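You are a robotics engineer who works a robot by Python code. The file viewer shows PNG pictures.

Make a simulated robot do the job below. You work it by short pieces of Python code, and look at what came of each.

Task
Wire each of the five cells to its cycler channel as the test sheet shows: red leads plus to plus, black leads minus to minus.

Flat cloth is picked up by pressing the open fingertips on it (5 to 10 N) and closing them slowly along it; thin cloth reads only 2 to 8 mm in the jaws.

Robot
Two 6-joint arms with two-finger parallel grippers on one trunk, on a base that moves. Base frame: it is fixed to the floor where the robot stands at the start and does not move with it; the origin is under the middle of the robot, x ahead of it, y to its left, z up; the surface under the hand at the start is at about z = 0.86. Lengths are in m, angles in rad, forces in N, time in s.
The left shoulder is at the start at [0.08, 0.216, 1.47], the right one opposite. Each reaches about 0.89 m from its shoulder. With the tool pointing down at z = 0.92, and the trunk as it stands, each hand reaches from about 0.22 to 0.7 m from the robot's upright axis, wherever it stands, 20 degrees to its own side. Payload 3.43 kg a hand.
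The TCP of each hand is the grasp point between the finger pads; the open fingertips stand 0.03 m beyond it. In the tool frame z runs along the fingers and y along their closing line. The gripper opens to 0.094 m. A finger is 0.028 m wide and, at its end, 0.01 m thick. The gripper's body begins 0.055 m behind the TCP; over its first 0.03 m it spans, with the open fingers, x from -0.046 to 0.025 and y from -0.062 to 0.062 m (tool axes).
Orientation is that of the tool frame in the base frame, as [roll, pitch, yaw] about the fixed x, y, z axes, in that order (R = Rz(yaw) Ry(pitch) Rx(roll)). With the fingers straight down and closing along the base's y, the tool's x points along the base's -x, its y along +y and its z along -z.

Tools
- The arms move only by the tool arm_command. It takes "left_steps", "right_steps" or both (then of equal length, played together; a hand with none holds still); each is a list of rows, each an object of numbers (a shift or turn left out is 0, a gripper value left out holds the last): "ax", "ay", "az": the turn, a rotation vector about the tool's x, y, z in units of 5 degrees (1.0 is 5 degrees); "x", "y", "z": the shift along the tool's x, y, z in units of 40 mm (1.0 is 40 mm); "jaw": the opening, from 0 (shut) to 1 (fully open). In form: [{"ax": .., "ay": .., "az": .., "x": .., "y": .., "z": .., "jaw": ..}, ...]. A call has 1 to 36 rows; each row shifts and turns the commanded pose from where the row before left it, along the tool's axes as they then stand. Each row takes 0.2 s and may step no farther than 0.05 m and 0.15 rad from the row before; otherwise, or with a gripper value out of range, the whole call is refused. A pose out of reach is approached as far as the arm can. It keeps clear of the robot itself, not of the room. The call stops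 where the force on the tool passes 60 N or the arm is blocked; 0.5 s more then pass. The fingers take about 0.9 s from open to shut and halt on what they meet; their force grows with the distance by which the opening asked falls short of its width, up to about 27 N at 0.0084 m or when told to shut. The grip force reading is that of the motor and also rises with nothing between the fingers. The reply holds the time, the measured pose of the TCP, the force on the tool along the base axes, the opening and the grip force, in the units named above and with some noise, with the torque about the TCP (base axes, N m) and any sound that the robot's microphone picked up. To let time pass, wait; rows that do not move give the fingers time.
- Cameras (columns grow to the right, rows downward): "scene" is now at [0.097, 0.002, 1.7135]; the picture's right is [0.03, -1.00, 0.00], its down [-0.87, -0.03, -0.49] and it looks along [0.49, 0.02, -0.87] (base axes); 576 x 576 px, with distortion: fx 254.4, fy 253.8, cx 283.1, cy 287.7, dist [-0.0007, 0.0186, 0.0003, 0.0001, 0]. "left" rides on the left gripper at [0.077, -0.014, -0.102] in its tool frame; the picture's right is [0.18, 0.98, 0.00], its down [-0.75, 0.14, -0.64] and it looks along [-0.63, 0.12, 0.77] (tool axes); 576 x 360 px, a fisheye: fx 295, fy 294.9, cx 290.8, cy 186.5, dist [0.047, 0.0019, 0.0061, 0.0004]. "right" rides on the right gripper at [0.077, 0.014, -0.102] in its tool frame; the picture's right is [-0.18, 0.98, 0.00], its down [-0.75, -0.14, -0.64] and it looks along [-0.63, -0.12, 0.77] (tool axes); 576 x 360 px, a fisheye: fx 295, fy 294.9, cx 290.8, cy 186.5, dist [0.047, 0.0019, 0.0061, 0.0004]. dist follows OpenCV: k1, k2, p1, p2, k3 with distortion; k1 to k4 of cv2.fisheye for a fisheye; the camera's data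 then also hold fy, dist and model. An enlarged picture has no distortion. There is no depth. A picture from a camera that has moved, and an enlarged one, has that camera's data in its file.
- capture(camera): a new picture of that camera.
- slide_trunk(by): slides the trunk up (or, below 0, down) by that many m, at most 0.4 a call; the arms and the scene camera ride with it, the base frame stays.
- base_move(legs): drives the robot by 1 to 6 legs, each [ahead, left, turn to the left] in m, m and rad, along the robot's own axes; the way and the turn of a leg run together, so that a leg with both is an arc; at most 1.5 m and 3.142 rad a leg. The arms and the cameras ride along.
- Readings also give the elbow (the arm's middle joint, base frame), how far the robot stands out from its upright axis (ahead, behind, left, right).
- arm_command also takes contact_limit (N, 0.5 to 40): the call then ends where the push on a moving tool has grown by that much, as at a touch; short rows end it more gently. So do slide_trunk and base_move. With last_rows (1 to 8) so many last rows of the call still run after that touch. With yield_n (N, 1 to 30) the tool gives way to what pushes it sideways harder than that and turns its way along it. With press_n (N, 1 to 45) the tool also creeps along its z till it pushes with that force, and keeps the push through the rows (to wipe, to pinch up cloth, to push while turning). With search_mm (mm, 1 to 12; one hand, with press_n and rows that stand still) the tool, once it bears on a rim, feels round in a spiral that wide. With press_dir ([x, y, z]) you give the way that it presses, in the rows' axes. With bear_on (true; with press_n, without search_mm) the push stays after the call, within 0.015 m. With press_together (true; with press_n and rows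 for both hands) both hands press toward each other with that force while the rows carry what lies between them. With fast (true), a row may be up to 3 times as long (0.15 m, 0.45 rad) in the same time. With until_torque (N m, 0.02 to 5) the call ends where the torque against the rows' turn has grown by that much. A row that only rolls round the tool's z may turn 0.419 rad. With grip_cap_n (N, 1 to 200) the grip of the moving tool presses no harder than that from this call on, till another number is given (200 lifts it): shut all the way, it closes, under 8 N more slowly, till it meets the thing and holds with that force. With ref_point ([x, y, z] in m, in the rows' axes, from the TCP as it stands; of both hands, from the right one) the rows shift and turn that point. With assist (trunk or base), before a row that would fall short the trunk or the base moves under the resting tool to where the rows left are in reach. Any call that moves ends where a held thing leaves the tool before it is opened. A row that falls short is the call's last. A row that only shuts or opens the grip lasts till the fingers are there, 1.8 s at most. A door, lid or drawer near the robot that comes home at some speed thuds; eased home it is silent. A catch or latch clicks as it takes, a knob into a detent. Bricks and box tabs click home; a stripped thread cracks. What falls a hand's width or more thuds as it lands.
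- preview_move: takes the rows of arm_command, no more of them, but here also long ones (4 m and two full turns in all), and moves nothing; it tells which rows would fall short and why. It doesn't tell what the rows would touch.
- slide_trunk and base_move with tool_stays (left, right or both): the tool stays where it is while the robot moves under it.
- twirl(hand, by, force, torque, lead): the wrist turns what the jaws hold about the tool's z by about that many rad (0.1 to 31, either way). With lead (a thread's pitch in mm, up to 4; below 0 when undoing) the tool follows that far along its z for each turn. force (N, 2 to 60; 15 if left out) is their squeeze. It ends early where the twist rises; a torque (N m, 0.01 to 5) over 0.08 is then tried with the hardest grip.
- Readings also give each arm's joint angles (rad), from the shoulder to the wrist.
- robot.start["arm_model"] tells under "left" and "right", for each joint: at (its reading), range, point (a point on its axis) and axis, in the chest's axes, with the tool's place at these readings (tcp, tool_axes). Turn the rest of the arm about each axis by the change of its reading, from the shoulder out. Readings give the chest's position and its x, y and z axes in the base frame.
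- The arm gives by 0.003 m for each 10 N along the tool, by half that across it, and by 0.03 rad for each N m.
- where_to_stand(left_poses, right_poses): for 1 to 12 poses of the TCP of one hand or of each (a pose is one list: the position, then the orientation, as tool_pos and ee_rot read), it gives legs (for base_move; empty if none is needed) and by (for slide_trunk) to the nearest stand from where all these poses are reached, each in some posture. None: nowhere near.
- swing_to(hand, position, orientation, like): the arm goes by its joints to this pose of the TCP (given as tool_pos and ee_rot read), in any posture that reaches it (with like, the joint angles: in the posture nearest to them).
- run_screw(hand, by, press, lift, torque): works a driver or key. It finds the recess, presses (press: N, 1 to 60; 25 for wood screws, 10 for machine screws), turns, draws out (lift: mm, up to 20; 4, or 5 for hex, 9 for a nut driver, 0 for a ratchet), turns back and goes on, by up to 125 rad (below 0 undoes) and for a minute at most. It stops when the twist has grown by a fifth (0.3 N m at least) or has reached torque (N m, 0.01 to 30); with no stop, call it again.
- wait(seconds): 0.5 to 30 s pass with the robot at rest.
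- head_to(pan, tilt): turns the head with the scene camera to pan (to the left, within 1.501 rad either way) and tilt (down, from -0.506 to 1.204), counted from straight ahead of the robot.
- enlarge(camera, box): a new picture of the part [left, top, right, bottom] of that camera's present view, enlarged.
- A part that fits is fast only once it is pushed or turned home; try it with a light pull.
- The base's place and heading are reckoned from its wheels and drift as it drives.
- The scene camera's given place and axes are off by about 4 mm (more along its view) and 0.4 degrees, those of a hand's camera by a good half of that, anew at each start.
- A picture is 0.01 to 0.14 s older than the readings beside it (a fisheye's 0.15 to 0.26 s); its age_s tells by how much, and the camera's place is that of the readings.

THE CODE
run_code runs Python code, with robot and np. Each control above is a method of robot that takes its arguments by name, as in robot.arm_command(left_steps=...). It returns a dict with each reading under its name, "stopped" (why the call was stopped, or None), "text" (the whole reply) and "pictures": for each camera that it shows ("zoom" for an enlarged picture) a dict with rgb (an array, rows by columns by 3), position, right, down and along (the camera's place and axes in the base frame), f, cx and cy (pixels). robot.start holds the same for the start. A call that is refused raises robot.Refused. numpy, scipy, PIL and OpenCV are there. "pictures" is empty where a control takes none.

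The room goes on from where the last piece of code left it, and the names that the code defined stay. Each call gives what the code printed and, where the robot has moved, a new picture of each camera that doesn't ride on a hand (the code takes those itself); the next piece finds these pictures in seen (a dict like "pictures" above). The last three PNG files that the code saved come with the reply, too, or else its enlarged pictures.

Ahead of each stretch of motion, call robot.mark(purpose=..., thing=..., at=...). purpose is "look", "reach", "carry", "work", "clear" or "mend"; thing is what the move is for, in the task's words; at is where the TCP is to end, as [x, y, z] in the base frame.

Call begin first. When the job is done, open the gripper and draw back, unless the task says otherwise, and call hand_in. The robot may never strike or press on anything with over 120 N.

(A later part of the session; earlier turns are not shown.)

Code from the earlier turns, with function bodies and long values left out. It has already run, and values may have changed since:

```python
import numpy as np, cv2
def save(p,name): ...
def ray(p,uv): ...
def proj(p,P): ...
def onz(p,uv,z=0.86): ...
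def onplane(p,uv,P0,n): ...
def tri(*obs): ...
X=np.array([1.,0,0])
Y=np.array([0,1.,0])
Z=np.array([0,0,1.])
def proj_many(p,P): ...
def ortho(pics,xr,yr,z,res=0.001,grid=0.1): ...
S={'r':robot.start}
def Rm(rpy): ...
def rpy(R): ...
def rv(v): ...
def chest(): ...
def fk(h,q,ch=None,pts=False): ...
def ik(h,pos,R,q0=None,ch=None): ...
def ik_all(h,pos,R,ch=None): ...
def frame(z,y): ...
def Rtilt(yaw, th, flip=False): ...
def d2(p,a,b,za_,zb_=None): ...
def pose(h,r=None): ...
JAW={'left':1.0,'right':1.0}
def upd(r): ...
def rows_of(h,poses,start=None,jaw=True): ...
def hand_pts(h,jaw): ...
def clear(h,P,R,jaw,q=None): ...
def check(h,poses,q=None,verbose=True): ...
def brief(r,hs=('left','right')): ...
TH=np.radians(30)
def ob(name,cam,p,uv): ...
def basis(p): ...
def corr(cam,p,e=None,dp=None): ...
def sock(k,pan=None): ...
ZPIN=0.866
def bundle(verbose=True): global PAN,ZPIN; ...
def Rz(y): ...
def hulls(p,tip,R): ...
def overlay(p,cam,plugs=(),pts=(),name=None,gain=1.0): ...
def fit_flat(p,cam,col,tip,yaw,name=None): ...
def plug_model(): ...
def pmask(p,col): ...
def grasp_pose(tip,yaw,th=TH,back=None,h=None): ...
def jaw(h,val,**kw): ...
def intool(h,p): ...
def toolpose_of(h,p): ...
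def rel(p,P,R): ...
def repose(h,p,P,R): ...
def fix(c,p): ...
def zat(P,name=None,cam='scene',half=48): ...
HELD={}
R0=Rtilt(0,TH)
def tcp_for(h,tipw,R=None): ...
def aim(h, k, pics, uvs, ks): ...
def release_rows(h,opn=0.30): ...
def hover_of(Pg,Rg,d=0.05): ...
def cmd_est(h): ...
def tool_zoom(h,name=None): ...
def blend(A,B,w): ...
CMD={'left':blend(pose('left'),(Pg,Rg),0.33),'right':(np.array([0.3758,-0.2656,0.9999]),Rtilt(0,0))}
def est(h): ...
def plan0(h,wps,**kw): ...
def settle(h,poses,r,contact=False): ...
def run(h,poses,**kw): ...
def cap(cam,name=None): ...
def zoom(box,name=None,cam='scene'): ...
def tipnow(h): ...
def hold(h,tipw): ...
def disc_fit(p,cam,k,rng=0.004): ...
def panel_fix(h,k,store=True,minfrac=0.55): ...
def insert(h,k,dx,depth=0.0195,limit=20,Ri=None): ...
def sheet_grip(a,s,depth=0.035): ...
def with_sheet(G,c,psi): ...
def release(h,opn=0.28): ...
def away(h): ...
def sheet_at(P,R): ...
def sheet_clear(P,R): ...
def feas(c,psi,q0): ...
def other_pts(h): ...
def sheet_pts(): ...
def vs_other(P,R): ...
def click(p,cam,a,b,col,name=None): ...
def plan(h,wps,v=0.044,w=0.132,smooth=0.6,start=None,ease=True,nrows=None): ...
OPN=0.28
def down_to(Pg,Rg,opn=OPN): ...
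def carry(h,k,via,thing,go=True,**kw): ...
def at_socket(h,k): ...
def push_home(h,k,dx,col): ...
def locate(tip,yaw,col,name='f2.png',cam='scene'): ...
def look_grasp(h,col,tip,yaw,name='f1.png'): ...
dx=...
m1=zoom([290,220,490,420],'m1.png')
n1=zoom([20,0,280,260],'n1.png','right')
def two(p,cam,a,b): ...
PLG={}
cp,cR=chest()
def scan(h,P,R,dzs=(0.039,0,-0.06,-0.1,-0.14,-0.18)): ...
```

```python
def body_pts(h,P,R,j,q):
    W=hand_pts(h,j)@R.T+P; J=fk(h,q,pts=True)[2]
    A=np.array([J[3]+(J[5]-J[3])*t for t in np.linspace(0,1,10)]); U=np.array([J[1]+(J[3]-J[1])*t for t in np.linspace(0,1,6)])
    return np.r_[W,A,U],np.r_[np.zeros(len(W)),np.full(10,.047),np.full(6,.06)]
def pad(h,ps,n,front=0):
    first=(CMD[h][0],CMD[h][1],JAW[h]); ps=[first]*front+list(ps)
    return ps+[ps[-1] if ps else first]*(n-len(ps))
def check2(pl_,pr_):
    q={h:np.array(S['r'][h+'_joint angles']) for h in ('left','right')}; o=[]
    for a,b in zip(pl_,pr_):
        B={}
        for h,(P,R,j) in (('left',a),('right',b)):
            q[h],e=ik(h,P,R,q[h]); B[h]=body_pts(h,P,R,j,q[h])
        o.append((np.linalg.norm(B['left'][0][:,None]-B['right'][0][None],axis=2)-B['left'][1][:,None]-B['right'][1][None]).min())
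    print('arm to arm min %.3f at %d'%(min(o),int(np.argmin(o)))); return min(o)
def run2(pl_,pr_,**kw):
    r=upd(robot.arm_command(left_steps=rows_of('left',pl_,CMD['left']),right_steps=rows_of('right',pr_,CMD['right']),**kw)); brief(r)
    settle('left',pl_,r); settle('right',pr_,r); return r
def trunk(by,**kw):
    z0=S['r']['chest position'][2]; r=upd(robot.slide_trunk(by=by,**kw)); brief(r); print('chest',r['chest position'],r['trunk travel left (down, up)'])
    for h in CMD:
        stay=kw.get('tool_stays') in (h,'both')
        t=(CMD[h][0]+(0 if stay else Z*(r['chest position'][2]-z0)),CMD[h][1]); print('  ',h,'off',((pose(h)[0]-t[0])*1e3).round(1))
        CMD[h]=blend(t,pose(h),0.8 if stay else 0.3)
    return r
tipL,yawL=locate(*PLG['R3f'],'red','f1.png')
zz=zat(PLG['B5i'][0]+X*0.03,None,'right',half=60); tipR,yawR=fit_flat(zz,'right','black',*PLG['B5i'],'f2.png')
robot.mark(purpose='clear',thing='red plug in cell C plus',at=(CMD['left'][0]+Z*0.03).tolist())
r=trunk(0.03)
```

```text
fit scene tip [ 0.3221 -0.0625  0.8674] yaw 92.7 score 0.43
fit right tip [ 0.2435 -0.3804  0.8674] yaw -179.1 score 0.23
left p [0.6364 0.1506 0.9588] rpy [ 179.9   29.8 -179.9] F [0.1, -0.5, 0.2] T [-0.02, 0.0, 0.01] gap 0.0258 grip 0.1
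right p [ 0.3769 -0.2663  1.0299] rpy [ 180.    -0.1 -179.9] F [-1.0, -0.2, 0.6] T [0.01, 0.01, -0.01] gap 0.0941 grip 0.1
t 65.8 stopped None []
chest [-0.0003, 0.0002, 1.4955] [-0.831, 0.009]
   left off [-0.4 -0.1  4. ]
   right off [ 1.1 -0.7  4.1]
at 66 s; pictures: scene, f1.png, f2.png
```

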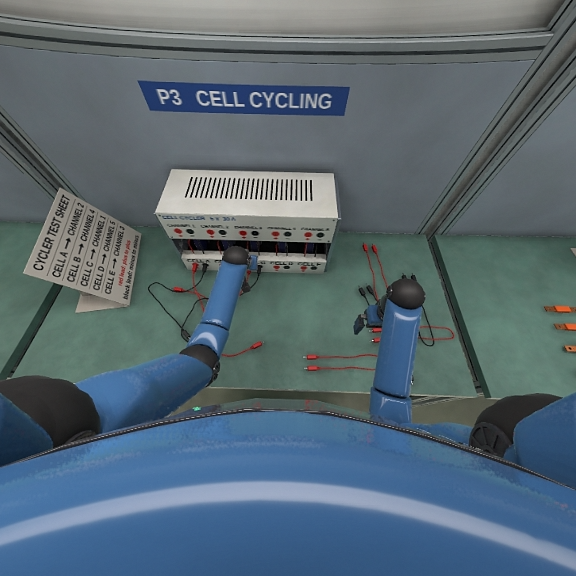

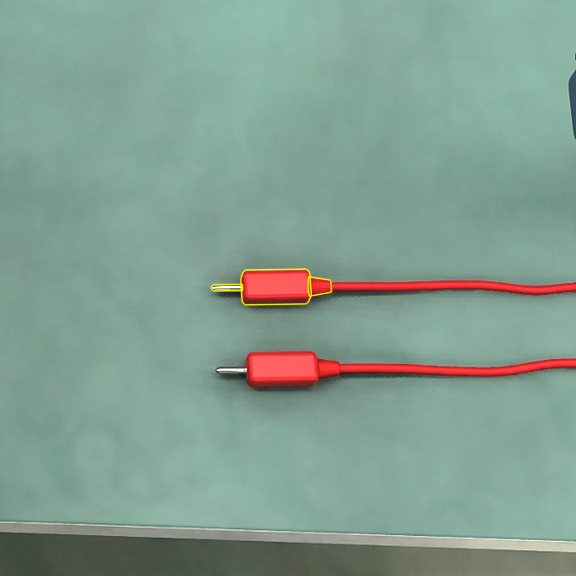

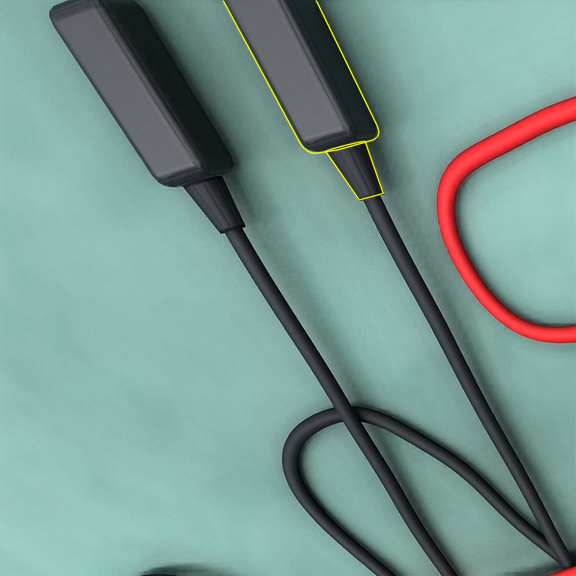

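```python
for h in CMD: CMD[h]=(CMD[h][0]+Z*0.0028,CMD[h][1]); print(h,CMD[h][0],fk(h,S['r'][h+'_joint angles'])[0],S['r'][h+'_joint angles'])
def scene_check(keys=('1+','2-','4+','5-','D+','E-')):
    for k in keys:
        zz=zat(sock(k),None,'scene',half=40); d,fr,uv=disc_fit(zz,'scene',k); print(k,(d*1e3).round(1),round(fr,2),end=' | ')
    print(zz['position'])
scene_check()
PgL,RgL=grasp_pose(tipL,yawL); PgR,RgR=grasp_pose(tipR,yawR)
P,R=CMD['left']
pl_=plan0('left',[(P-X*0.05+Z*0.03,R),(np.array([0.45,0.02,1.01]),Rtilt(np.radians(45),TH))]+down_to(PgL,RgL))
hvR=hover_of(PgR,RgR,0.06)
pr_=plan0('right',[(np.array([0.36,-0.36,1.01]),Rtilt(np.radians(-70),np.radians(8)),0.6),(np.array([0.335,-0.385,0.98]),Rtilt(np.radians(-135),np.radians(20))),(hvR,RgR,OPN)])
check('left',pl_); check('right',pr_)
n=max(len(pl_)+6,len(pr_)); a=pad('left',pl_,n,n-len(pl_)); b=pad('right',pr_,n); print(n,len(pl_),len(pr_)); check2(a,b)
```

```text
left [0.6367 0.1507 0.9588] [0.6341 0.1503 0.9566] [-0.145, 0.29, 0.0, 1.321, -0.084, -1.098, 0.166]
right [ 0.3761 -0.2658  1.0298] [ 0.375  -0.2658  1.0285] [0.169, -0.11, 0.0, 2.122, 0.0, -2.012, -0.169]
1+ [-0.3  0.4] 1.0 | 2- [-0.3  0.2] 1.0 | 4+ [-0.   0.1] 1.0 | 5- [0. 0.] 1.0 | D+ [0.2 0.4] 1.0 | E- [0.3 0.4] 1.0 | [0.0973 0.002  1.741 ]
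left 17 rows; ik err 0.0000 dq 0.22 {'table': (0.002, 16), 'cycler': (0.022, 0), 'sheet': (0.41, 0)} q [-1.04  0.47  0.    0.84 -0.24 -1.78  2.67]
right 26 rows; ik err 0.0261 dq 0.12 {'table': (0.059, 25), 'cycler': (0.247, 1), 'sheet': (0.822, 0)} q [ 0.44  0.02  0.    1.62 -0.26 -2.01  2.6 ]
26 17 26
arm to arm min -0.010 at 22
at 66 s; pictures: 270_zoom.png, 272_zoom.png, 274_zoom.png
```

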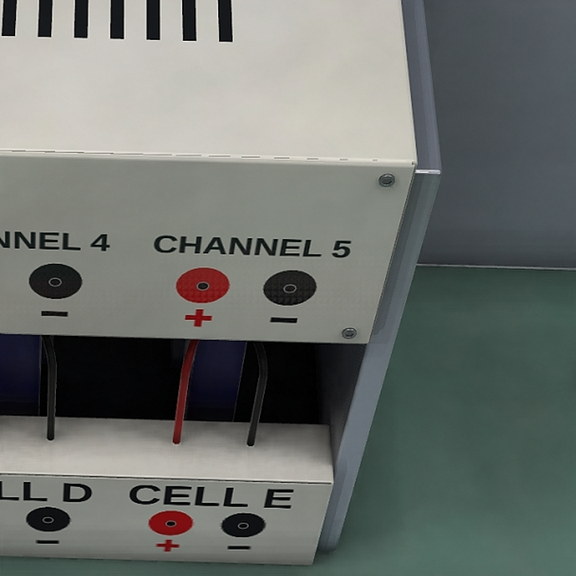

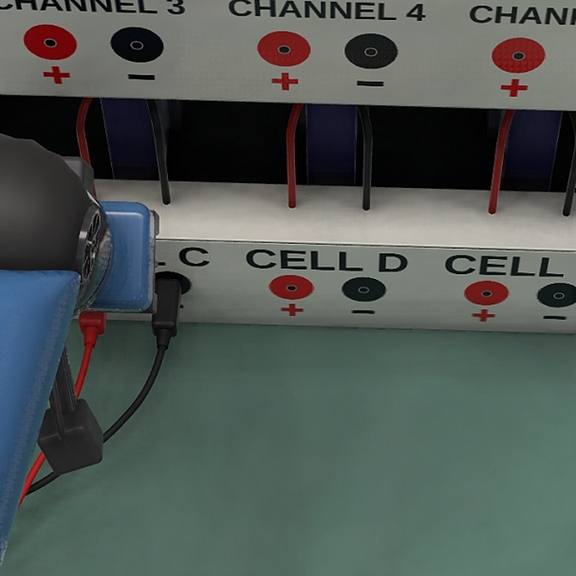

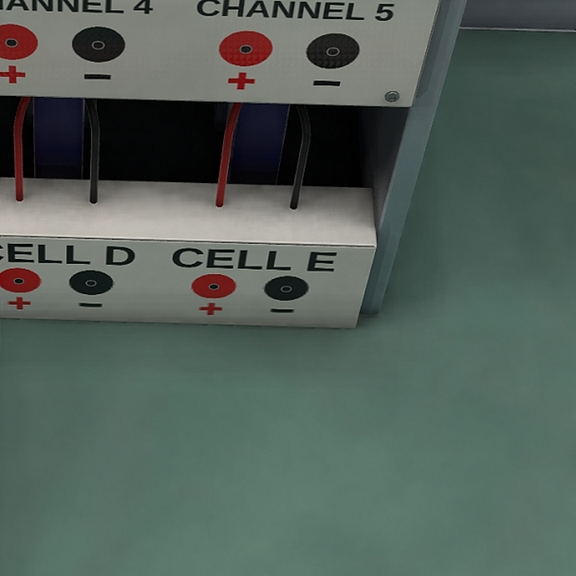

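```python
P,R=CMD['left']
pl_=plan0('left',[(P-X*0.05+Z*0.03,R),(np.array([0.44,0.02,1.01]),Rtilt(np.radians(48),TH)),(PgL+Z*0.055+Y*0.005,RgL,OPN),(PgL+Z*0.02,RgL,OPN,0.7),(PgL,RgL,OPN,0.35)])
WR=(np.array([0.33,-0.47,0.955]),Rtilt(np.radians(-125),np.radians(10)),OPN)
pr_=plan0('right',[(np.array([0.365,-0.40,0.985]),Rtilt(np.radians(-45),np.radians(3)),0.7),WR])
check('left',pl_); check('right',pr_)
n=max(len(pl_),len(pr_)); a=pad('left',pl_,n,n-len(pl_)); b=pad('right',pr_,n); print(n,len(pl_),len(pr_)); check2(a,b)
print(robot.preview_move(left_steps=rows_of('left',a,CMD['left']),right_steps=rows_of('right',b,CMD['right']))['text'])
```

```text
left 18 rows; ik err 0.0000 dq 0.20 {'table': (0.002, 17), 'cycler': (0.021, 0), 'sheet': (0.41, 0)} q [-1.04  0.47  0.    0.84 -0.24 -1.78  2.67]
right 18 rows; ik err 0.0000 dq 0.12 {'table': (0.063, 17), 'cycler': (0.249, 0), 'sheet': (0.828, 0)} q [ 0.69 -0.01  0.    1.77 -0.18 -1.74  1.46]
18 18 18
arm to arm min 0.062 at 14
left hand would fall short: row 14, 15, 16, 17, 18 (row 14: the arm would meet the robot's body; short by 0.013 m and 0.052 rad; no clear posture reaches the last pose from here; it does with the base 0.0 m ahead and -0.1 to the left; it does with the tool turned by [-0.262, -0.017, 0.0] rad about the base axes; with assist the robot looks for a place from which the rows are in reach)
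at 66 s; pictures: scene
```

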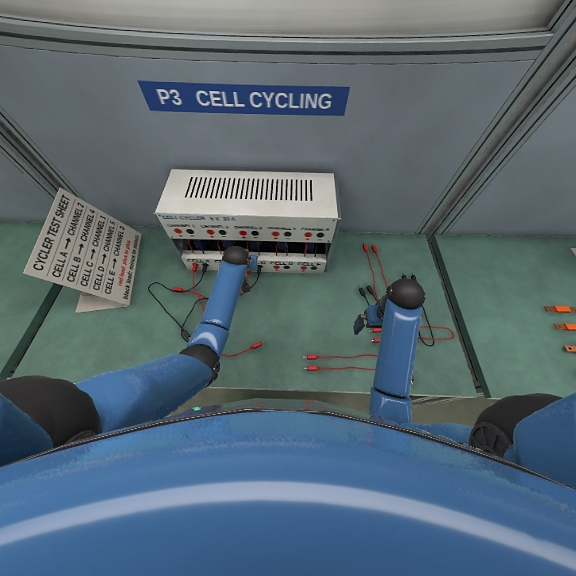

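```python
def grasp_pose(tip,yaw,th=TH):
    # the lowest finger corner ends 1.8 mm over the bench, the foremost one 5 mm behind the plug's front face
    f=np.array([np.cos(yaw),np.sin(yaw),0]); low=0.014*np.sin(th)+0.029*np.cos(th); fr=0.014*np.cos(th)+0.029*np.sin(th)
    return np.array(tip)-f*(fr+0.0194)+Z*(low-0.0049),Rtilt(yaw,th)
print(grasp_pose(tipL,yawL)[0],PgL)
for th in (26,23,20,17):
    Pg_,Rg_=grasp_pose(tipL,yawL,np.radians(th))
    ps=plan0('left',[(P-X*0.05+Z*0.03,R),(np.array([0.44,0.02,1.01]),Rtilt(np.radians(48),np.radians(th))),(Pg_+Z*0.055+Y*0.005,Rg_,OPN),(Pg_+Z*0.02,Rg_,OPN,0.7),(Pg_,Rg_,OPN,0.35)])
    a=pad('left',ps,18,18-len(ps))
    print(th,check('left',ps,verbose=False)[2].round(2),robot.preview_move(left_steps=rows_of('left',a,CMD['left']),right_steps=rows_of('right',b,CMD['right']))['text'][:200])
```

```text
[ 0.3243 -0.1084  0.8946] [ 0.3243 -0.1084  0.8946]
26 [-1.03  0.41  0.    0.96 -0.21 -1.77  2.65] left hand would fall short: row 15, 16, 17, 18 (row 15: the arm would meet the robot's body; short by 0.023 m and 0.087 rad; no clear posture reaches the last pose from here; it does with the base -0.
23 [-1.02  0.37  0.    1.04 -0.19 -1.76  2.63] left hand would fall short: row 15, 16, 17, 18 (row 15: the arm would meet the robot's body; short by 0.012 m and 0.035 rad; no clear posture reaches the last pose from here; it does with the base -0.
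20 [-1.01  0.33  0.    1.11 -0.17 -1.74  2.62] left hand would fall short: row 16, 17, 18 (row 16: the arm would meet the robot's body; short by 0.023 m and 0.017 rad; no clear posture reaches the last pose from here; it does with the base -0.071 
17 [-0.99  0.3   0.    1.17 -0.15 -1.72  2.61] left hand would fall short: row 17, 18 (row 17: the arm would meet the robot's body; short by 0.005 m and 0.0 rad; no clear posture reaches the last pose from here; it does with the base -0.071 m ahea
at 66 s; pictures: scene
```

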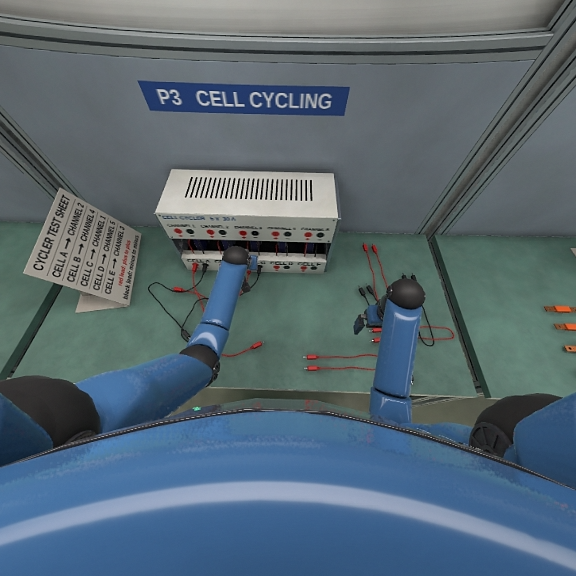

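```python
tip,yaw=tipL,yawL; Pg,Rg=grasp_pose(tip,yaw)
P,R=CMD['left']
WL=(np.array([0.36,0.47,1.10]),Rtilt(np.radians(-55),np.radians(25)))
pl_=plan0('left',[(P-X*0.06+Z*0.04,R),WL])
pr_=plan0('right',[(np.array([0.345,-0.19,0.995]),Rtilt(np.radians(55),np.radians(16)),0.55)]+down_to(Pg,Rg))
check('left',pl_); check('right',pr_)
n=max(len(pl_),len(pr_)); a=pad('left',pl_,n); b=pad('right',pr_,n); check2(a,b)
txt=robot.preview_move(left_steps=rows_of('left',a,CMD['left']),right_steps=rows_of('right',b,CMD['right']))['text']; print(txt)
if txt.startswith('every'):
    robot.mark(purpose='reach',thing='red lead for cell D, first plug',at=Pg.tolist())
    r=run2(a,b); look_grasp('right','red',tip,yaw)
    m1=zat([0.45,0.30,0.867],'m1.png',half=70); m2=zoom([330,225,490,395],'m2.png')
```

```text
left 12 rows; ik err 0.0409 dq 0.21 {'table': (0.078, 0), 'cycler': (0.021, 0), 'sheet': (0.199, 11)} q [ 0.96  0.11  0.    1.98  0.52 -2.01 -1.64]
right 17 rows; ik err 0.0000 dq 0.12 {'table': (0.002, 16), 'cycler': (0.254, 0), 'sheet': (0.686, 16)} q [-0.02 -0.28  0.    1.76  0.52 -1.51 -1.64]
arm to arm min 0.297 at 1
left hand would fall short: row 10, 11, 12 (row 10: joint 5 at its end (1 is at the shoulder); short by 0.012 m and 0.035 rad; no clear posture reaches the last pose from here; it does with the base -0.141 m ahead and 0.141 to the left; it does with the tool turned by [0.14, -0.192, 0.105] rad about the base axes; with assist the robot looks for a place from which the rows are in reach)
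at 66 s; pictures: scene
```

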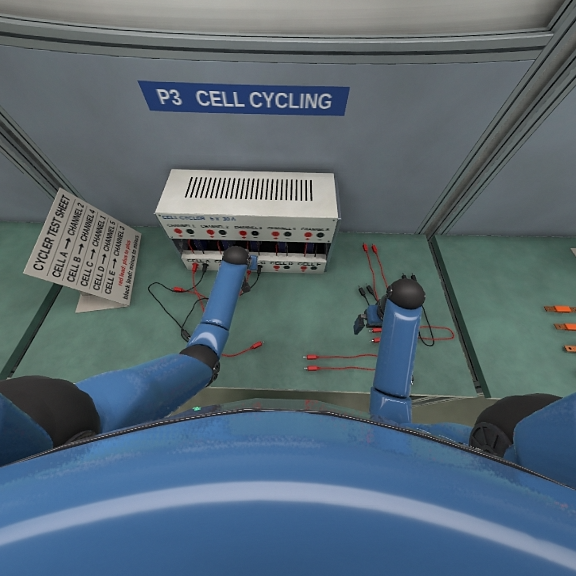

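```python
WL=(np.array([0.40,0.50,1.09]),Rtilt(np.radians(-10),np.radians(32)))
pl_=plan0('left',[(P-X*0.06+Z*0.04,R),WL])
check('left',pl_)
n=max(len(pl_),len(pr_)); a=pad('left',pl_,n); b=pad('right',pr_,n); check2(a,b)
txt=robot.preview_move(left_steps=rows_of('left',a,CMD['left']),right_steps=rows_of('right',b,CMD['right']))['text']; print(txt)
if txt.startswith('every'):
    robot.mark(purpose='reach',thing='red lead for cell D, first plug',at=Pg.tolist())
    r=run2(a,b); look_grasp('right','red',tip,yaw)
    m1=zat([0.45,0.30,0.867],'m1.png',half=70); m2=zoom([330,225,490,395],'m2.png')
```

```text
left 12 rows; ik err 0.0000 dq 0.19 {'table': (0.078, 0), 'cycler': (0.021, 0), 'sheet': (0.171, 11)} q [ 0.96  0.11  0.    1.98  0.51 -1.79 -0.94]
arm to arm min 0.297 at 1
every row is in reach
left p [0.3997 0.5014 1.0903] rpy [179.9  32.1 170.1] F [-0.7, 1.2, 0.0] T [-0.01, -0.04, -0.01] gap 0.0258 grip 0.0
right p [ 0.3239 -0.1084  0.8944] rpy [-179.9   29.7  -87.3] F [0.2, 0.1, -0.3] T [0.0, -0.01, -0.01] gap 0.0259 grip 0.1
t 69.6 stopped None ["left joints allow a turn about the tool's z of: [1.92, -3.84]", "right joints allow a turn about the tool's z of: [4.538, -1.222]"]
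  err mm [-0.3  1.4  0.3] deg [ 0.05 -0.15  0.1 ]
  err mm [-0.4  0.  -0.2] deg [-0.32 -0.09 -0.03]
fit right tip [ 0.3223 -0.0637  0.8674] yaw 92.7 score 0.38
  along diff 1.2 mm, side -0.1 mm, yaw diff -0.1
tip in tool [-0.0257 -0.0003  0.0463]
at 70 s; pictures: scene, f1.png, m1.png, m2.png
```

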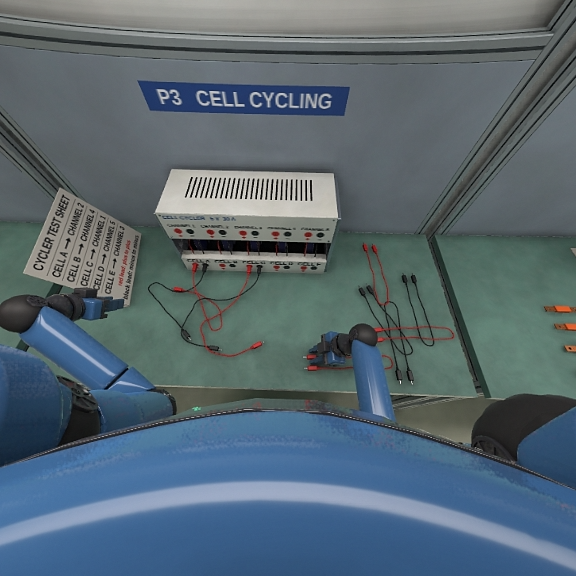

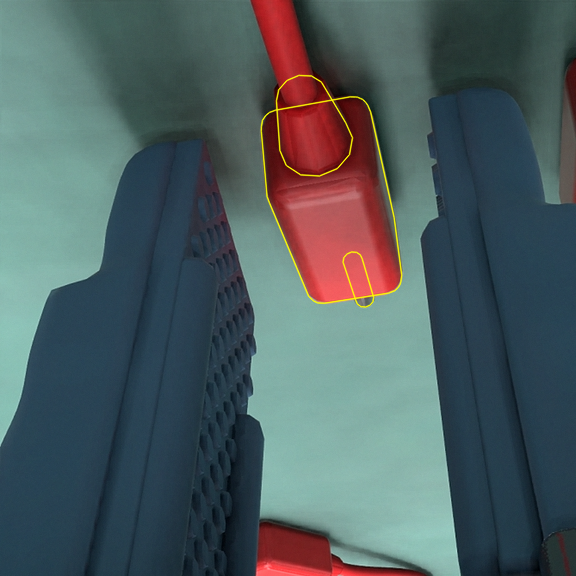

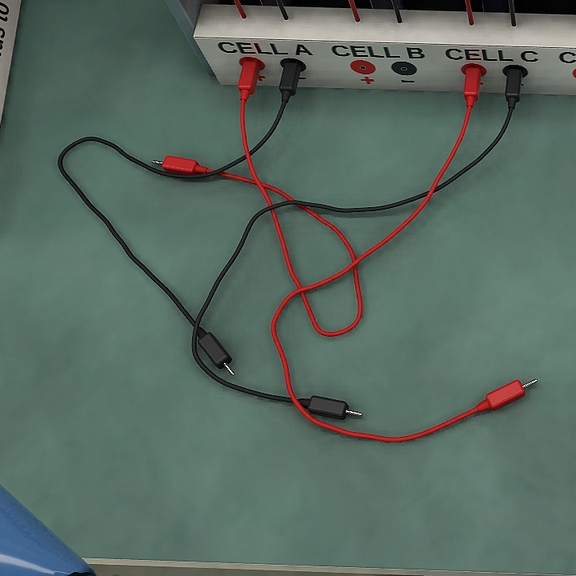

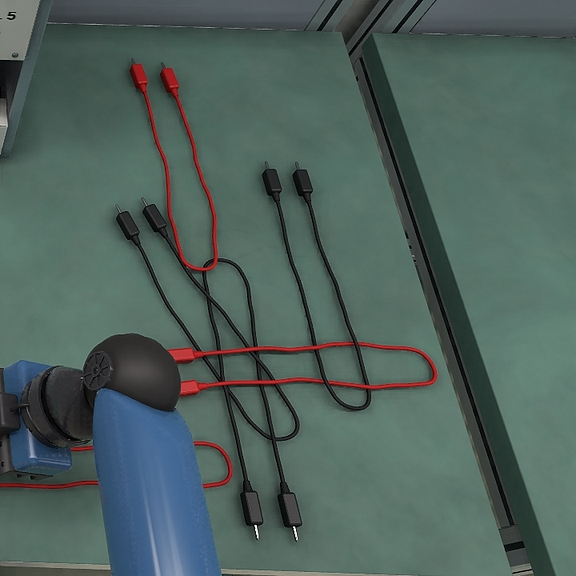

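```python
for k in ('B5i','B5o','B3l','B3r','B4l','B4r','R5l','R5r'):
    print(k,end=' '); PLG[k]=locate(*PLG[k],'black' if k[0]=='B' else 'red',None)
r=jaw('right',0)
P,R=CMD['right']; pre=tcp_for('right',sock('D+')-X*0.012)
dx=carry('right','D+',[(P+Z*0.045+Y*0.005,R),(np.array([0.44,-0.02,0.97]),Rtilt(np.radians(40),TH)),(pre-X*0.055+Z*0.022-Y*0.005,Rtilt(np.radians(4),TH))],'red lead to cell D plus')
```

```text
B5i fit scene tip [ 0.2444 -0.3787  0.8674] yaw -178.8 score 0.23
B5o fit scene tip [ 0.244  -0.4158  0.8674] yaw -178.2 score 0.25
B3l fit scene tip [ 0.6132 -0.2844  0.8674] yaw 20.8 score 0.29
B3r fit scene tip [ 0.6236 -0.3162  0.8674] yaw 22.2 score 0.27
B4l fit scene tip [ 0.6796 -0.4723  0.8674] yaw 2.6 score 0.30
B4r fit scene tip [ 0.6802 -0.5088  0.8674] yaw 2.8 score 0.30
R5l fit scene tip [ 0.8342 -0.3305  0.8674] yaw 9.7 score 0.47
R5r fit scene tip [ 0.8287 -0.3682  0.8674] yaw 11.1 score 0.48
right p [ 0.3234 -0.1084  0.8939] rpy [-179.9   30.3  -87.3] F [0.3, 0.7, -0.8] T [-0.01, -0.04, 0.01] gap 0.0126 grip 26.8
t 70.3 stopped None ["right joints allow a turn about the tool's z of: [4.538, -1.222]"]
right 16 rows; ik err 0.0000 dq 0.20 {'table': (0.021, 0), 'cycler': (0.03, 15), 'sheet': (0.5, 14)} q [-0.54  0.45  0.    0.99 -0.31 -1.    0.65]
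right p [0.6101 0.0399 0.9288] rpy [179.9  30.  179.7] F [0.3, 0.5, 0.5] T [0.03, -0.03, -0.01] gap 0.0126 grip 27.2
t 73.9 stopped None ["right joints allow a turn about the tool's z of: [2.269, -3.665]"]
  err mm [ 0.2 -1.8  1. ] deg [ 0.13 -0.02 -0.19]
   B- [-0.33  2.59] seen 1.00
   C+ [-0.2   2.34] seen 0.74
   C- [-0.36  2.37] seen 0.69
   D+ [-0.25  2.21] seen 0.29
   D- [-0.48  1.7 ] seen 0.19
   E+ [-0.48  1.79] seen 1.00
   E- [-0.65  1.63] seen 1.00
  tool is off by mm [ 0.15  0.44 -2.05]
  tip-sock mm [-11.7  -0.7  -1.4]
at 74 s; pictures: scene, h1.png, h2.png
```

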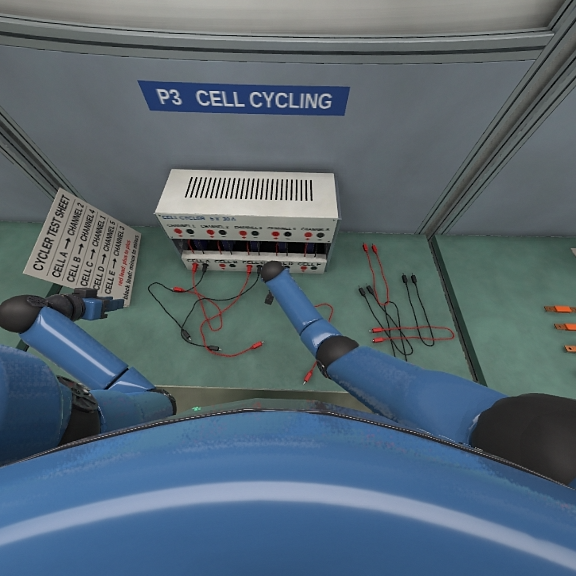

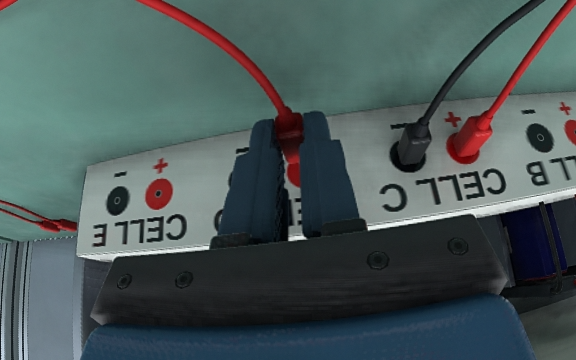

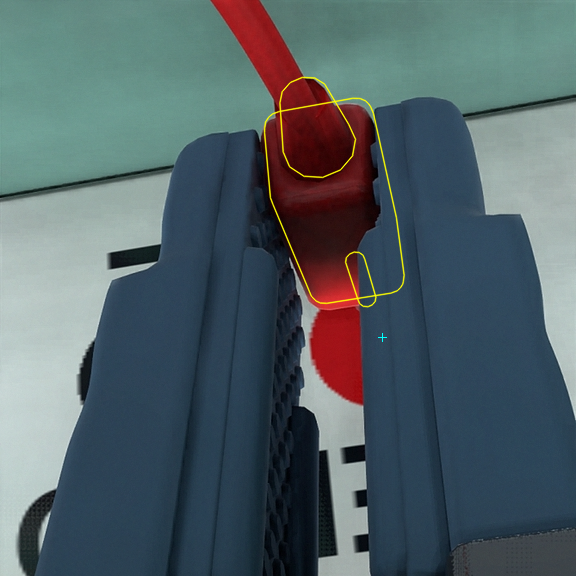

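```python
push_home('right','D+',dx+Z*0.0007,'red')
m2=zoom([270,270,420,420],'m2.png')
```

```text
right p [0.6361 0.0426 0.9276] rpy [179.9  29.3 179.9] F [-11.7, 1.6, -0.3] T [0.03, 0.26, 0.03] gap 0.0126 grip 27.0
t 75.6 stopped None ["right joints allow a turn about the tool's z of: [2.269, -3.665]", 'heard: snap']
  err mm [-6.   0.6 -1.1] deg [0.05 0.73 0.  ]
  tip-sock mm [13.9  0.9 -0.7]
released: F [0.5, -0.1, -0.2] gap 0.0269 off [-0.5  0.2 -0.1] []
at 77 s; pictures: scene, h3.png, m2.png
```

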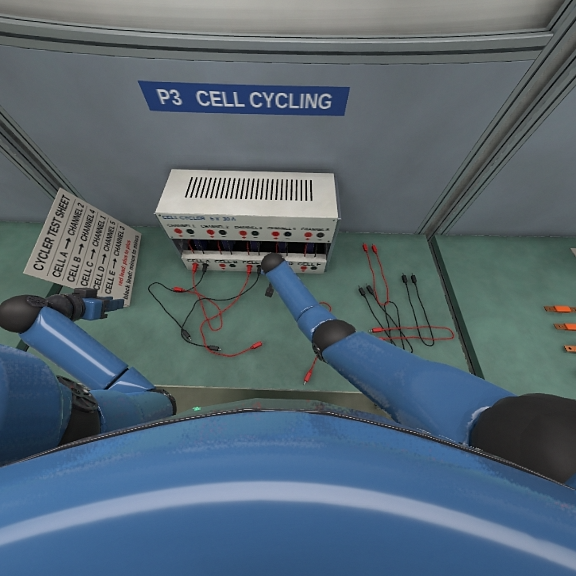

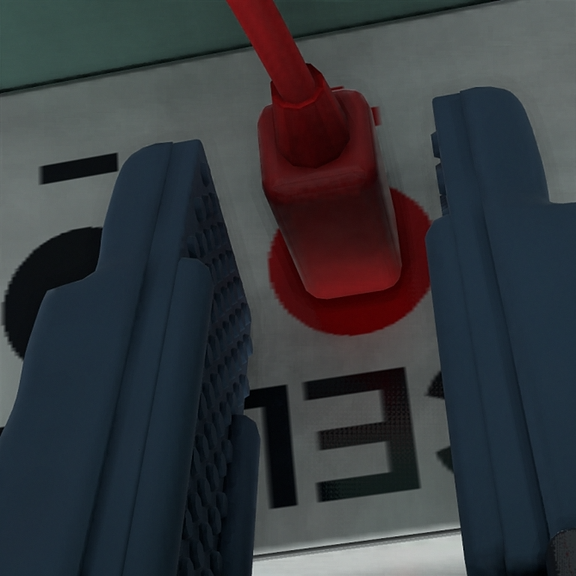

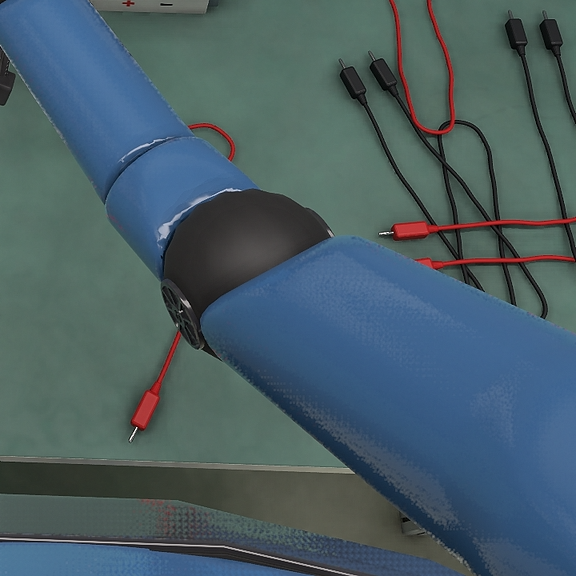

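```python
def preview(h,ps):
    t=robot.preview_move(**{h+'_steps':rows_of(h,ps,CMD[h])})['text']; print(t[:260]); return t.startswith('every')
PLG['R3n']=click(m2,'scene',(130,441),(160,380),'red')
print(scan('right',*grasp_pose(*PLG['R3n'])))
tip,yaw=PLG['B5i']; tip=tip+np.array([-0.0004,-0.0008,0]); Pg,Rg=grasp_pose(tip,yaw)
d=np.radians
ps=plan0('right',away('right')+[(np.array([0.46,-0.20,1.0]),Rtilt(d(-60),d(22))),(np.array([0.35,-0.34,0.975]),Rtilt(d(-130),d(16))),(Pg+np.array([0.008,0,0.04]),Rtilt(yaw,d(22)),OPN),(Pg+np.array([0.005,0,0.014]),Rg,OPN,0.7),(Pg,Rg,OPN,0.35)])
e,w,q=check('right',ps); ok=preview('right',ps)
pre=sock('D-')-X*0.012-R0@HELD['right']
def b5via(P): return [(P+np.array([0,0.005,0.025]),Rtilt(d(-174),d(23))),(np.array([0.285,-0.29,0.93]),Rtilt(d(-152),d(22))),(np.array([0.30,-0.15,0.95]),Rtilt(d(-115),d(25))),(np.array([0.41,-0.045,1.02]),Rtilt(d(-58),TH)),(pre-X*0.06+Z*0.04,Rtilt(d(-5),TH))]
ps2=plan('right',b5via(Pg)+[(pre,R0)],start=(Pg,Rg)); check('right',ps2,q)
```

```text
fit scene tip [ 0.2322 -0.0644  0.8674] yaw 152.6 score 0.43
['1.60/-1.84/-2.4', '1.74/-1.95/-2.3', 'x0.022', 'x0.043', 'x0.062', 'x0.082']
right 29 rows; ik err 0.0000 dq 0.24 {'table': (0.002, 28), 'cycler': (0.017, 0), 'sheet': (0.506, 0)} q [ 0.47  0.    0.    1.48 -0.26 -1.94  2.61]
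every row is in reach
right 27 rows; ik err 0.0070 dq 0.19 {'table': (0.011, 0), 'cycler': (0.03, 26), 'sheet': (0.539, 25)} q [-0.47  0.38  0.    1.09 -0.27 -1.01  0.56]
at 77 s; pictures: scene
```

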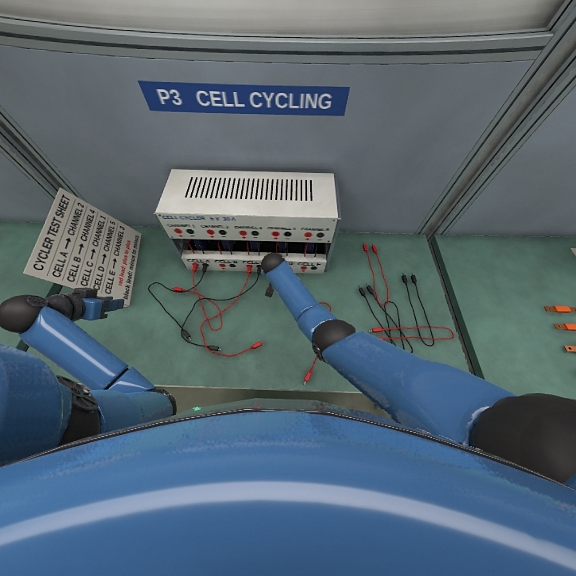

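```python
robot.mark(purpose='reach',thing='black lead for cell D, first plug',at=Pg.tolist())
r=run('right',ps); look_grasp('right','black',tip,yaw)
m2=zoom([270,250,430,410],'m2.png')
pre=tcp_for('right',sock('D-')-X*0.012)
def b5via(P): return [(P+np.array([0,0.005,0.025]),Rtilt(d(-174),d(22))),(np.array([0.285,-0.29,0.93]),Rtilt(d(-150),d(19))),(np.array([0.30,-0.15,0.945]),Rtilt(d(-112),d(21))),(np.array([0.41,-0.045,1.01]),Rtilt(d(-55),TH)),(pre-X*0.06+Z*0.04,Rtilt(d(-5),TH))]
ps2=plan0('right',b5via(CMD['right'][0])+[(pre,R0)]); check('right',ps2); preview('right',ps2)
```

```text
right p [ 0.2879 -0.3774  0.8938] rpy [-179.8   29.8    1.1] F [0.2, -0.3, -0.7] T [0.0, -0.02, 0.01] gap 0.0269 grip 0.1
t 82.9 stopped None ["right joints allow a turn about the tool's z of: [0.349, -5.585]"]
  err mm [-2.1  1.1 -0.8] deg [ 0.18 -0.2  -0.2 ]
fit right tip [ 0.2447 -0.3778  0.8674] yaw -178.9 score 0.18
  along diff 0.8 mm, side -1.7 mm, yaw diff -0.1
tip in tool [-0.0251 -0.0009  0.0455]
right 27 rows; ik err 0.0000 dq 0.19 {'table': (0.01, 0), 'cycler': (0.029, 26), 'sheet': (0.539, 25)} q [-0.47  0.38  0.    1.08 -0.27 -1.    0.56]
every row is in reach
at 83 s; pictures: scene, f1.png, m2.png
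```

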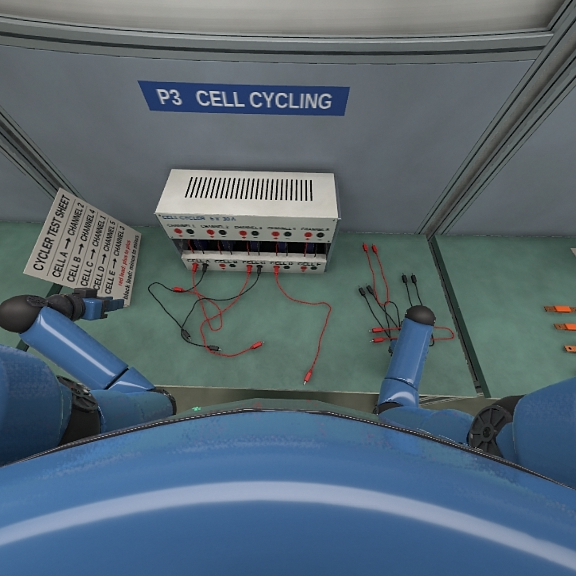

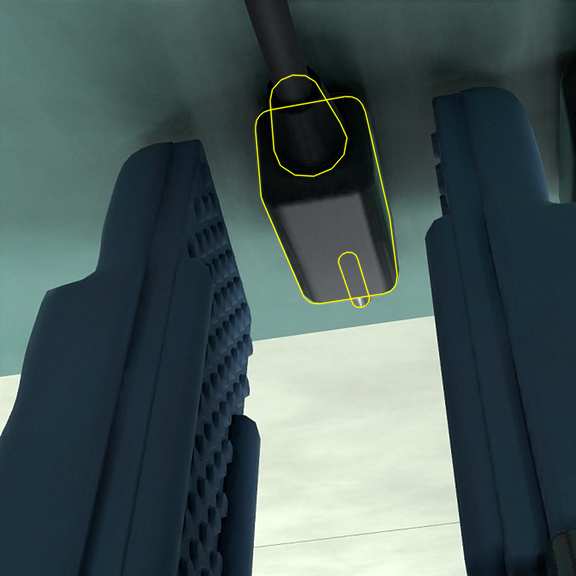

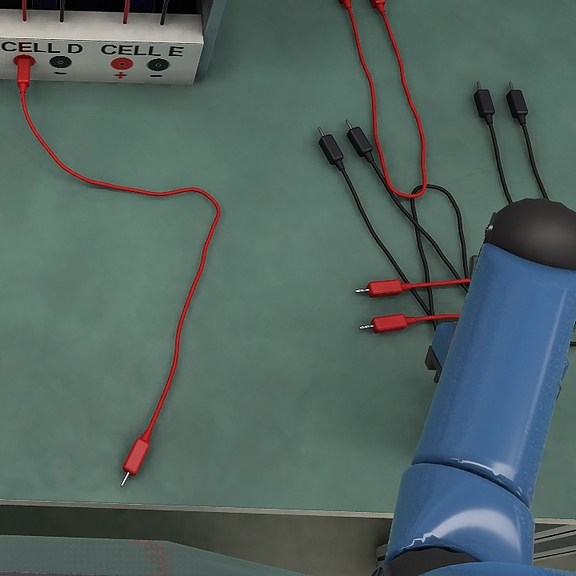

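```python
r=jaw('right',0)
via=b5via(CMD['right'][0])
robot.mark(purpose='carry',thing='black lead to cell D minus',at=(pre+X*0.026).tolist())
ps=plan0('right',via[:3],w=0.12); check('right',ps); r=run('right',ps)
m2=zoom([300,240,470,410],'m2.png'); cap('right','h1.png');
```

```text
right p [ 0.2883 -0.3774  0.8933] rpy [-179.6   30.3    1.2] F [0.7, 0.6, 0.7] T [0.01, -0.01, 0.01] gap 0.0127 grip 26.6
t 83.6 stopped None ["right joints allow a turn about the tool's z of: [0.349, -5.585]"]
right 12 rows; ik err 0.0000 dq 0.13 {'table': (0.01, 0), 'cycler': (0.255, 6), 'sheet': (0.649, 11)} q [-0.5  -0.21  0.    1.91 -0.25 -1.97  2.39]
right p [ 0.3003 -0.1504  0.9453] rpy [-179.8   21.4   68.1] F [0.0, 1.3, 0.1] T [-0.02, -0.02, -0.04] gap 0.0127 grip 27.2
t 86.5 stopped None ["right joints allow a turn about the tool's z of: [0.524, -5.236]"]
  err mm [ 0.3 -0.4  0.3] deg [-0.27  0.32 -0.01]
at 86 s; pictures: scene, m2.png, h1.png
```

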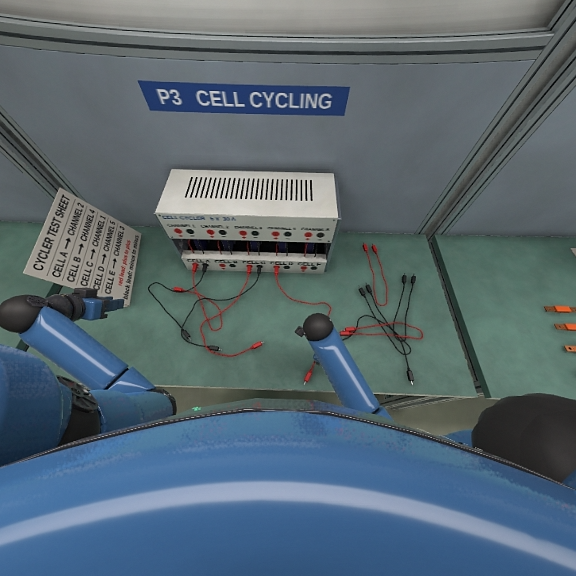

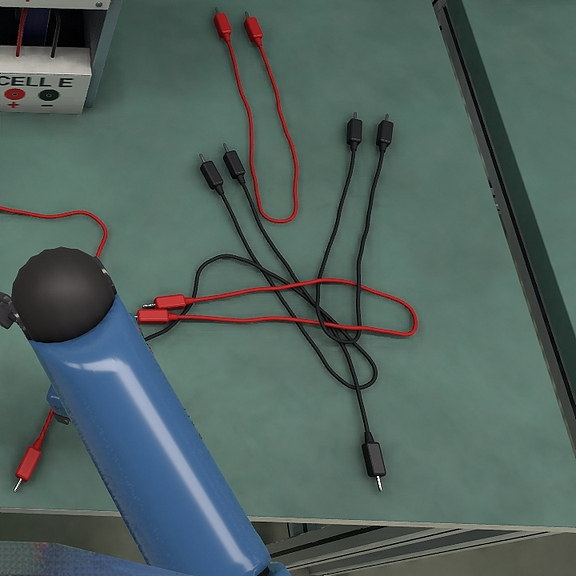

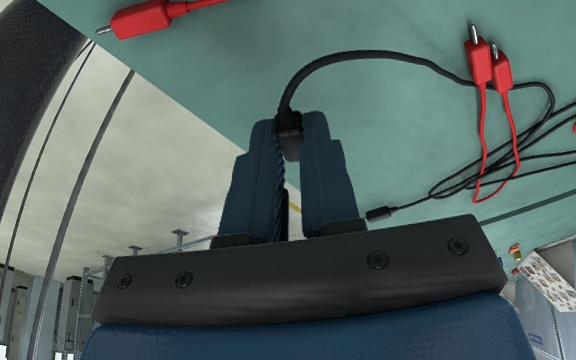

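```python
dx=carry('right','D-',[(np.array([0.40,-0.05,1.02]),Rtilt(d(-58),TH)),(pre-X*0.065+Z*0.045,Rtilt(d(-5),TH))],'black lead to cell D minus',w=0.12)
m2=zoom([260,240,440,420],'m2.png')
```

```text
right 20 rows; ik err 0.0002 dq 0.14 {'table': (0.034, 19), 'cycler': (0.029, 19), 'sheet': (0.538, 17)} q [-0.47  0.37  0.    1.1  -0.27 -1.02  0.56]
right p [0.6114 0.0017 0.9277] rpy [179.6  30.  180. ] F [-0.6, -0.4, 0.3] T [-0.02, -0.01, 0.0] gap 0.0127 grip 26.7
t 90.9 stopped None ["right joints allow a turn about the tool's z of: [2.443, -3.491]"]
  err mm [ 0.6 -0.   0.4] deg [0.38 0.03 0.18]
   C+ [2.08 0.61] seen 0.74
   C- [1.4  0.66] seen 0.72
   D+ [0.6  0.49] seen 0.74
   D- [0.04 0.61] seen 0.29
   E+ [-0.67  0.45] seen 1.00
   E- [-1.2   0.38] seen 1.00
  tool is off by mm [ 2.07 -0.28 -1.37]
  tip-sock mm [-9.6 -0.1 -1.2]
at 91 s; pictures: scene, h1.png, h2.png, m2.png
```

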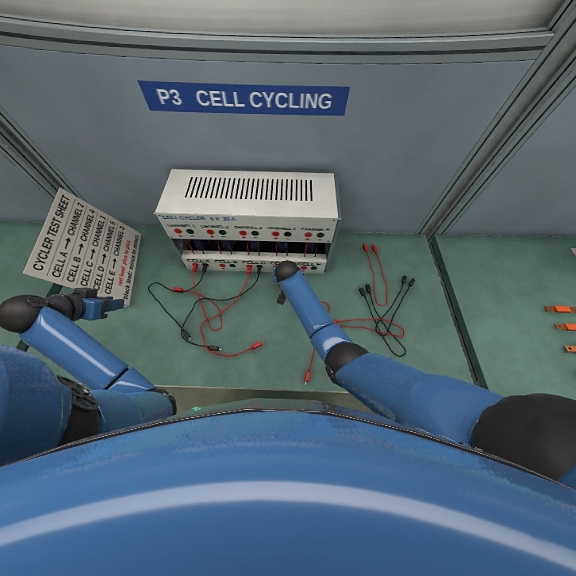

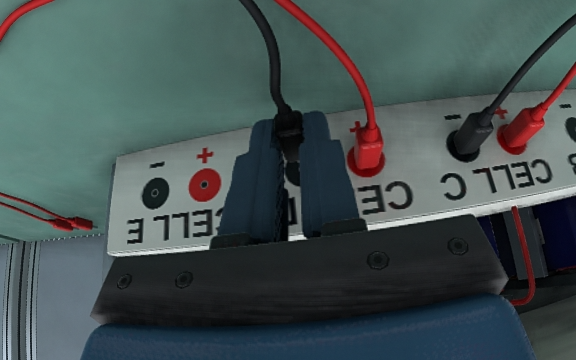

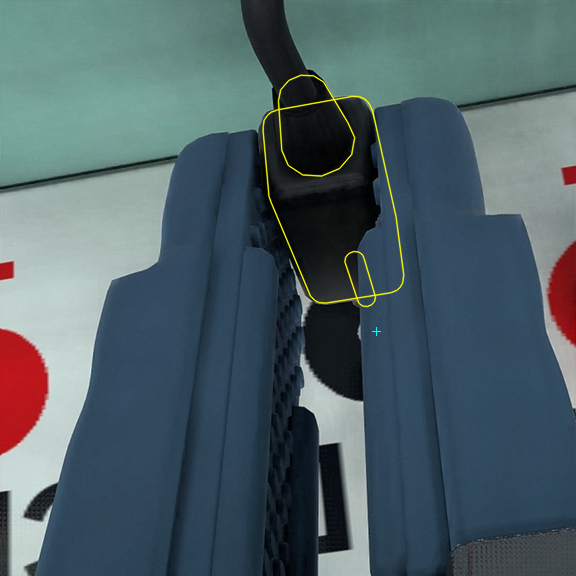

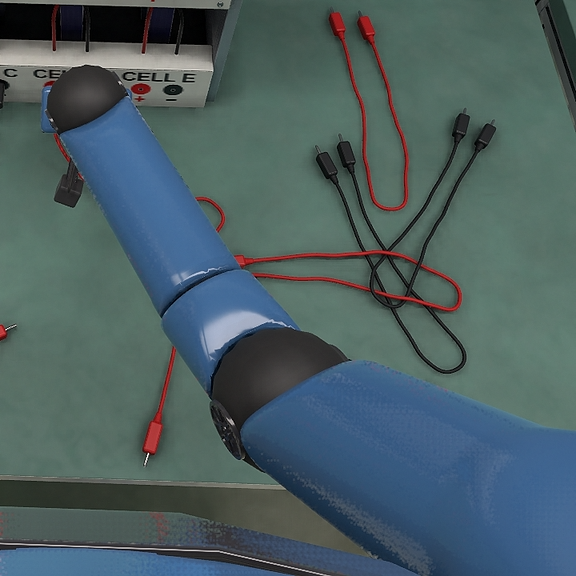

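```python
push_home('right','D-',dx*np.array([0.5,1,1]),'black')
PT=bundle()
```

```text
right p [0.6368 0.001  0.9271] rpy [179.7  29.3 180. ] F [-11.8, 2.1, 0.7] T [0.06, 0.2, 0.07] gap 0.0127 grip 26.6
t 92.6 stopped None ["right joints allow a turn about the tool's z of: [2.443, -3.491]", 'heard: snap']
  err mm [-5.3 -0.8 -1.5] deg [0.18 0.71 0.08]
  tip-sock mm [13.6 -0.5 -0.8]
released: F [0.2, 0.4, 0.5] gap 0.0257 off [-0.2  0.1 -1.7] []
cost 26.678476697379914
scene [ 0.4 -0.4  3.5] [ 0.03  0.21 -0.13]
left [-0.1 -0.5 -3.3] [ 0.03 -0.04 -0.04]
right [-0.9 -1.2  0.9] [ 0.06 -0.03  0.19]
PAN [ 0.6673  0.3656  0.9008 -0.001   0.1942  0.0003  0.1078  0.04  ] sd [0.0005 0.0005 0.0004 0.0015 0.001  0.0009 0.0002 0.0001] ZPIN 0.8674119985754687 0.00030851269978256365
at 94 s; pictures: scene, h3.png
```

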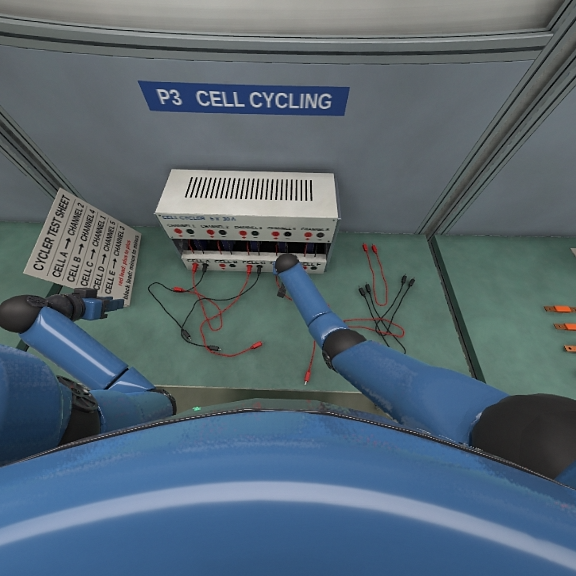

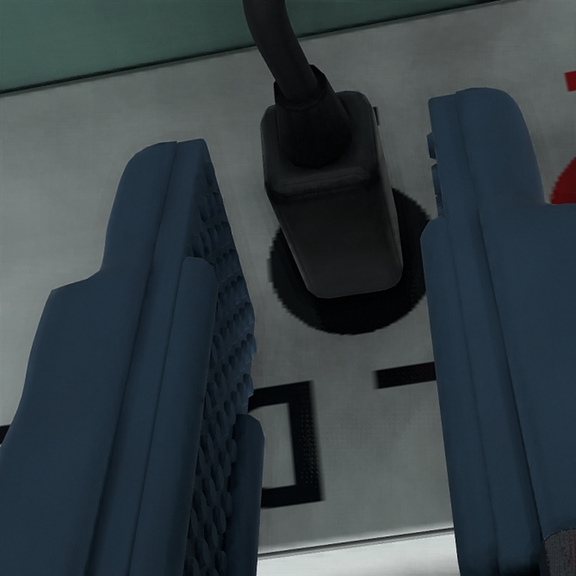

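```python
m2=zat([0.43,-0.36,0.867],'m2.png',half=36)
for k in ('B3l','B3r','R5l'):
    print(k,end=' '); PLG[k]=locate(*PLG[k],'black' if k[0]=='B' else 'red','f1.png' if k=='B3l' else None)
def Rroll(a): return rv(X*np.radians(a))@R0
print(Rroll(15)[:,2])
for k,a in (('B-',0),('B-',10),('B+',12),('B+',18)): print(k,a,scan('right',tcp_for('right',sock(k)+X*0.0205,Rroll(a)),Rroll(a),(-0.1,-0.12,-0.14,-0.16)))
print(scan('right',*grasp_pose(*PLG['R5l']),(-0.1,-0.12,-0.14,-0.16)))
```

```text
B3l fit scene tip [ 0.6131 -0.2842  0.8674] yaw 19.9 score 0.27
B3r fit scene tip [ 0.6308 -0.3157  0.8674] yaw 8.9 score 0.30
R5l fit scene tip [ 0.834  -0.3298  0.8674] yaw 9.7 score 0.47
[ 0.5     0.2241 -0.8365]
B- 0 ['x0.001', '0.48/-1.09/0.9', '0.61/-1.18/0.8', '0.70/-1.25/0.8']
B- 10 ['0.69/-1.03/0.8', '0.78/-1.10/0.8', '0.85/-1.17/0.8', '0.92/-1.23/0.8']
B+ 12 ['x0.001', '0.48/-0.95/0.9', '0.61/-1.04/0.9', '0.70/-1.11/0.9']
B+ 18 ['0.54/-0.86/0.9', '0.66/-0.95/0.9', '0.75/-1.02/0.9', '0.82/-1.09/0.8']
['x0.006', '0.33/-0.86/-0.5', '0.54/-0.99/-0.5', '0.66/-1.08/-0.5']
at 94 s; pictures: m2.png, f1.png
```

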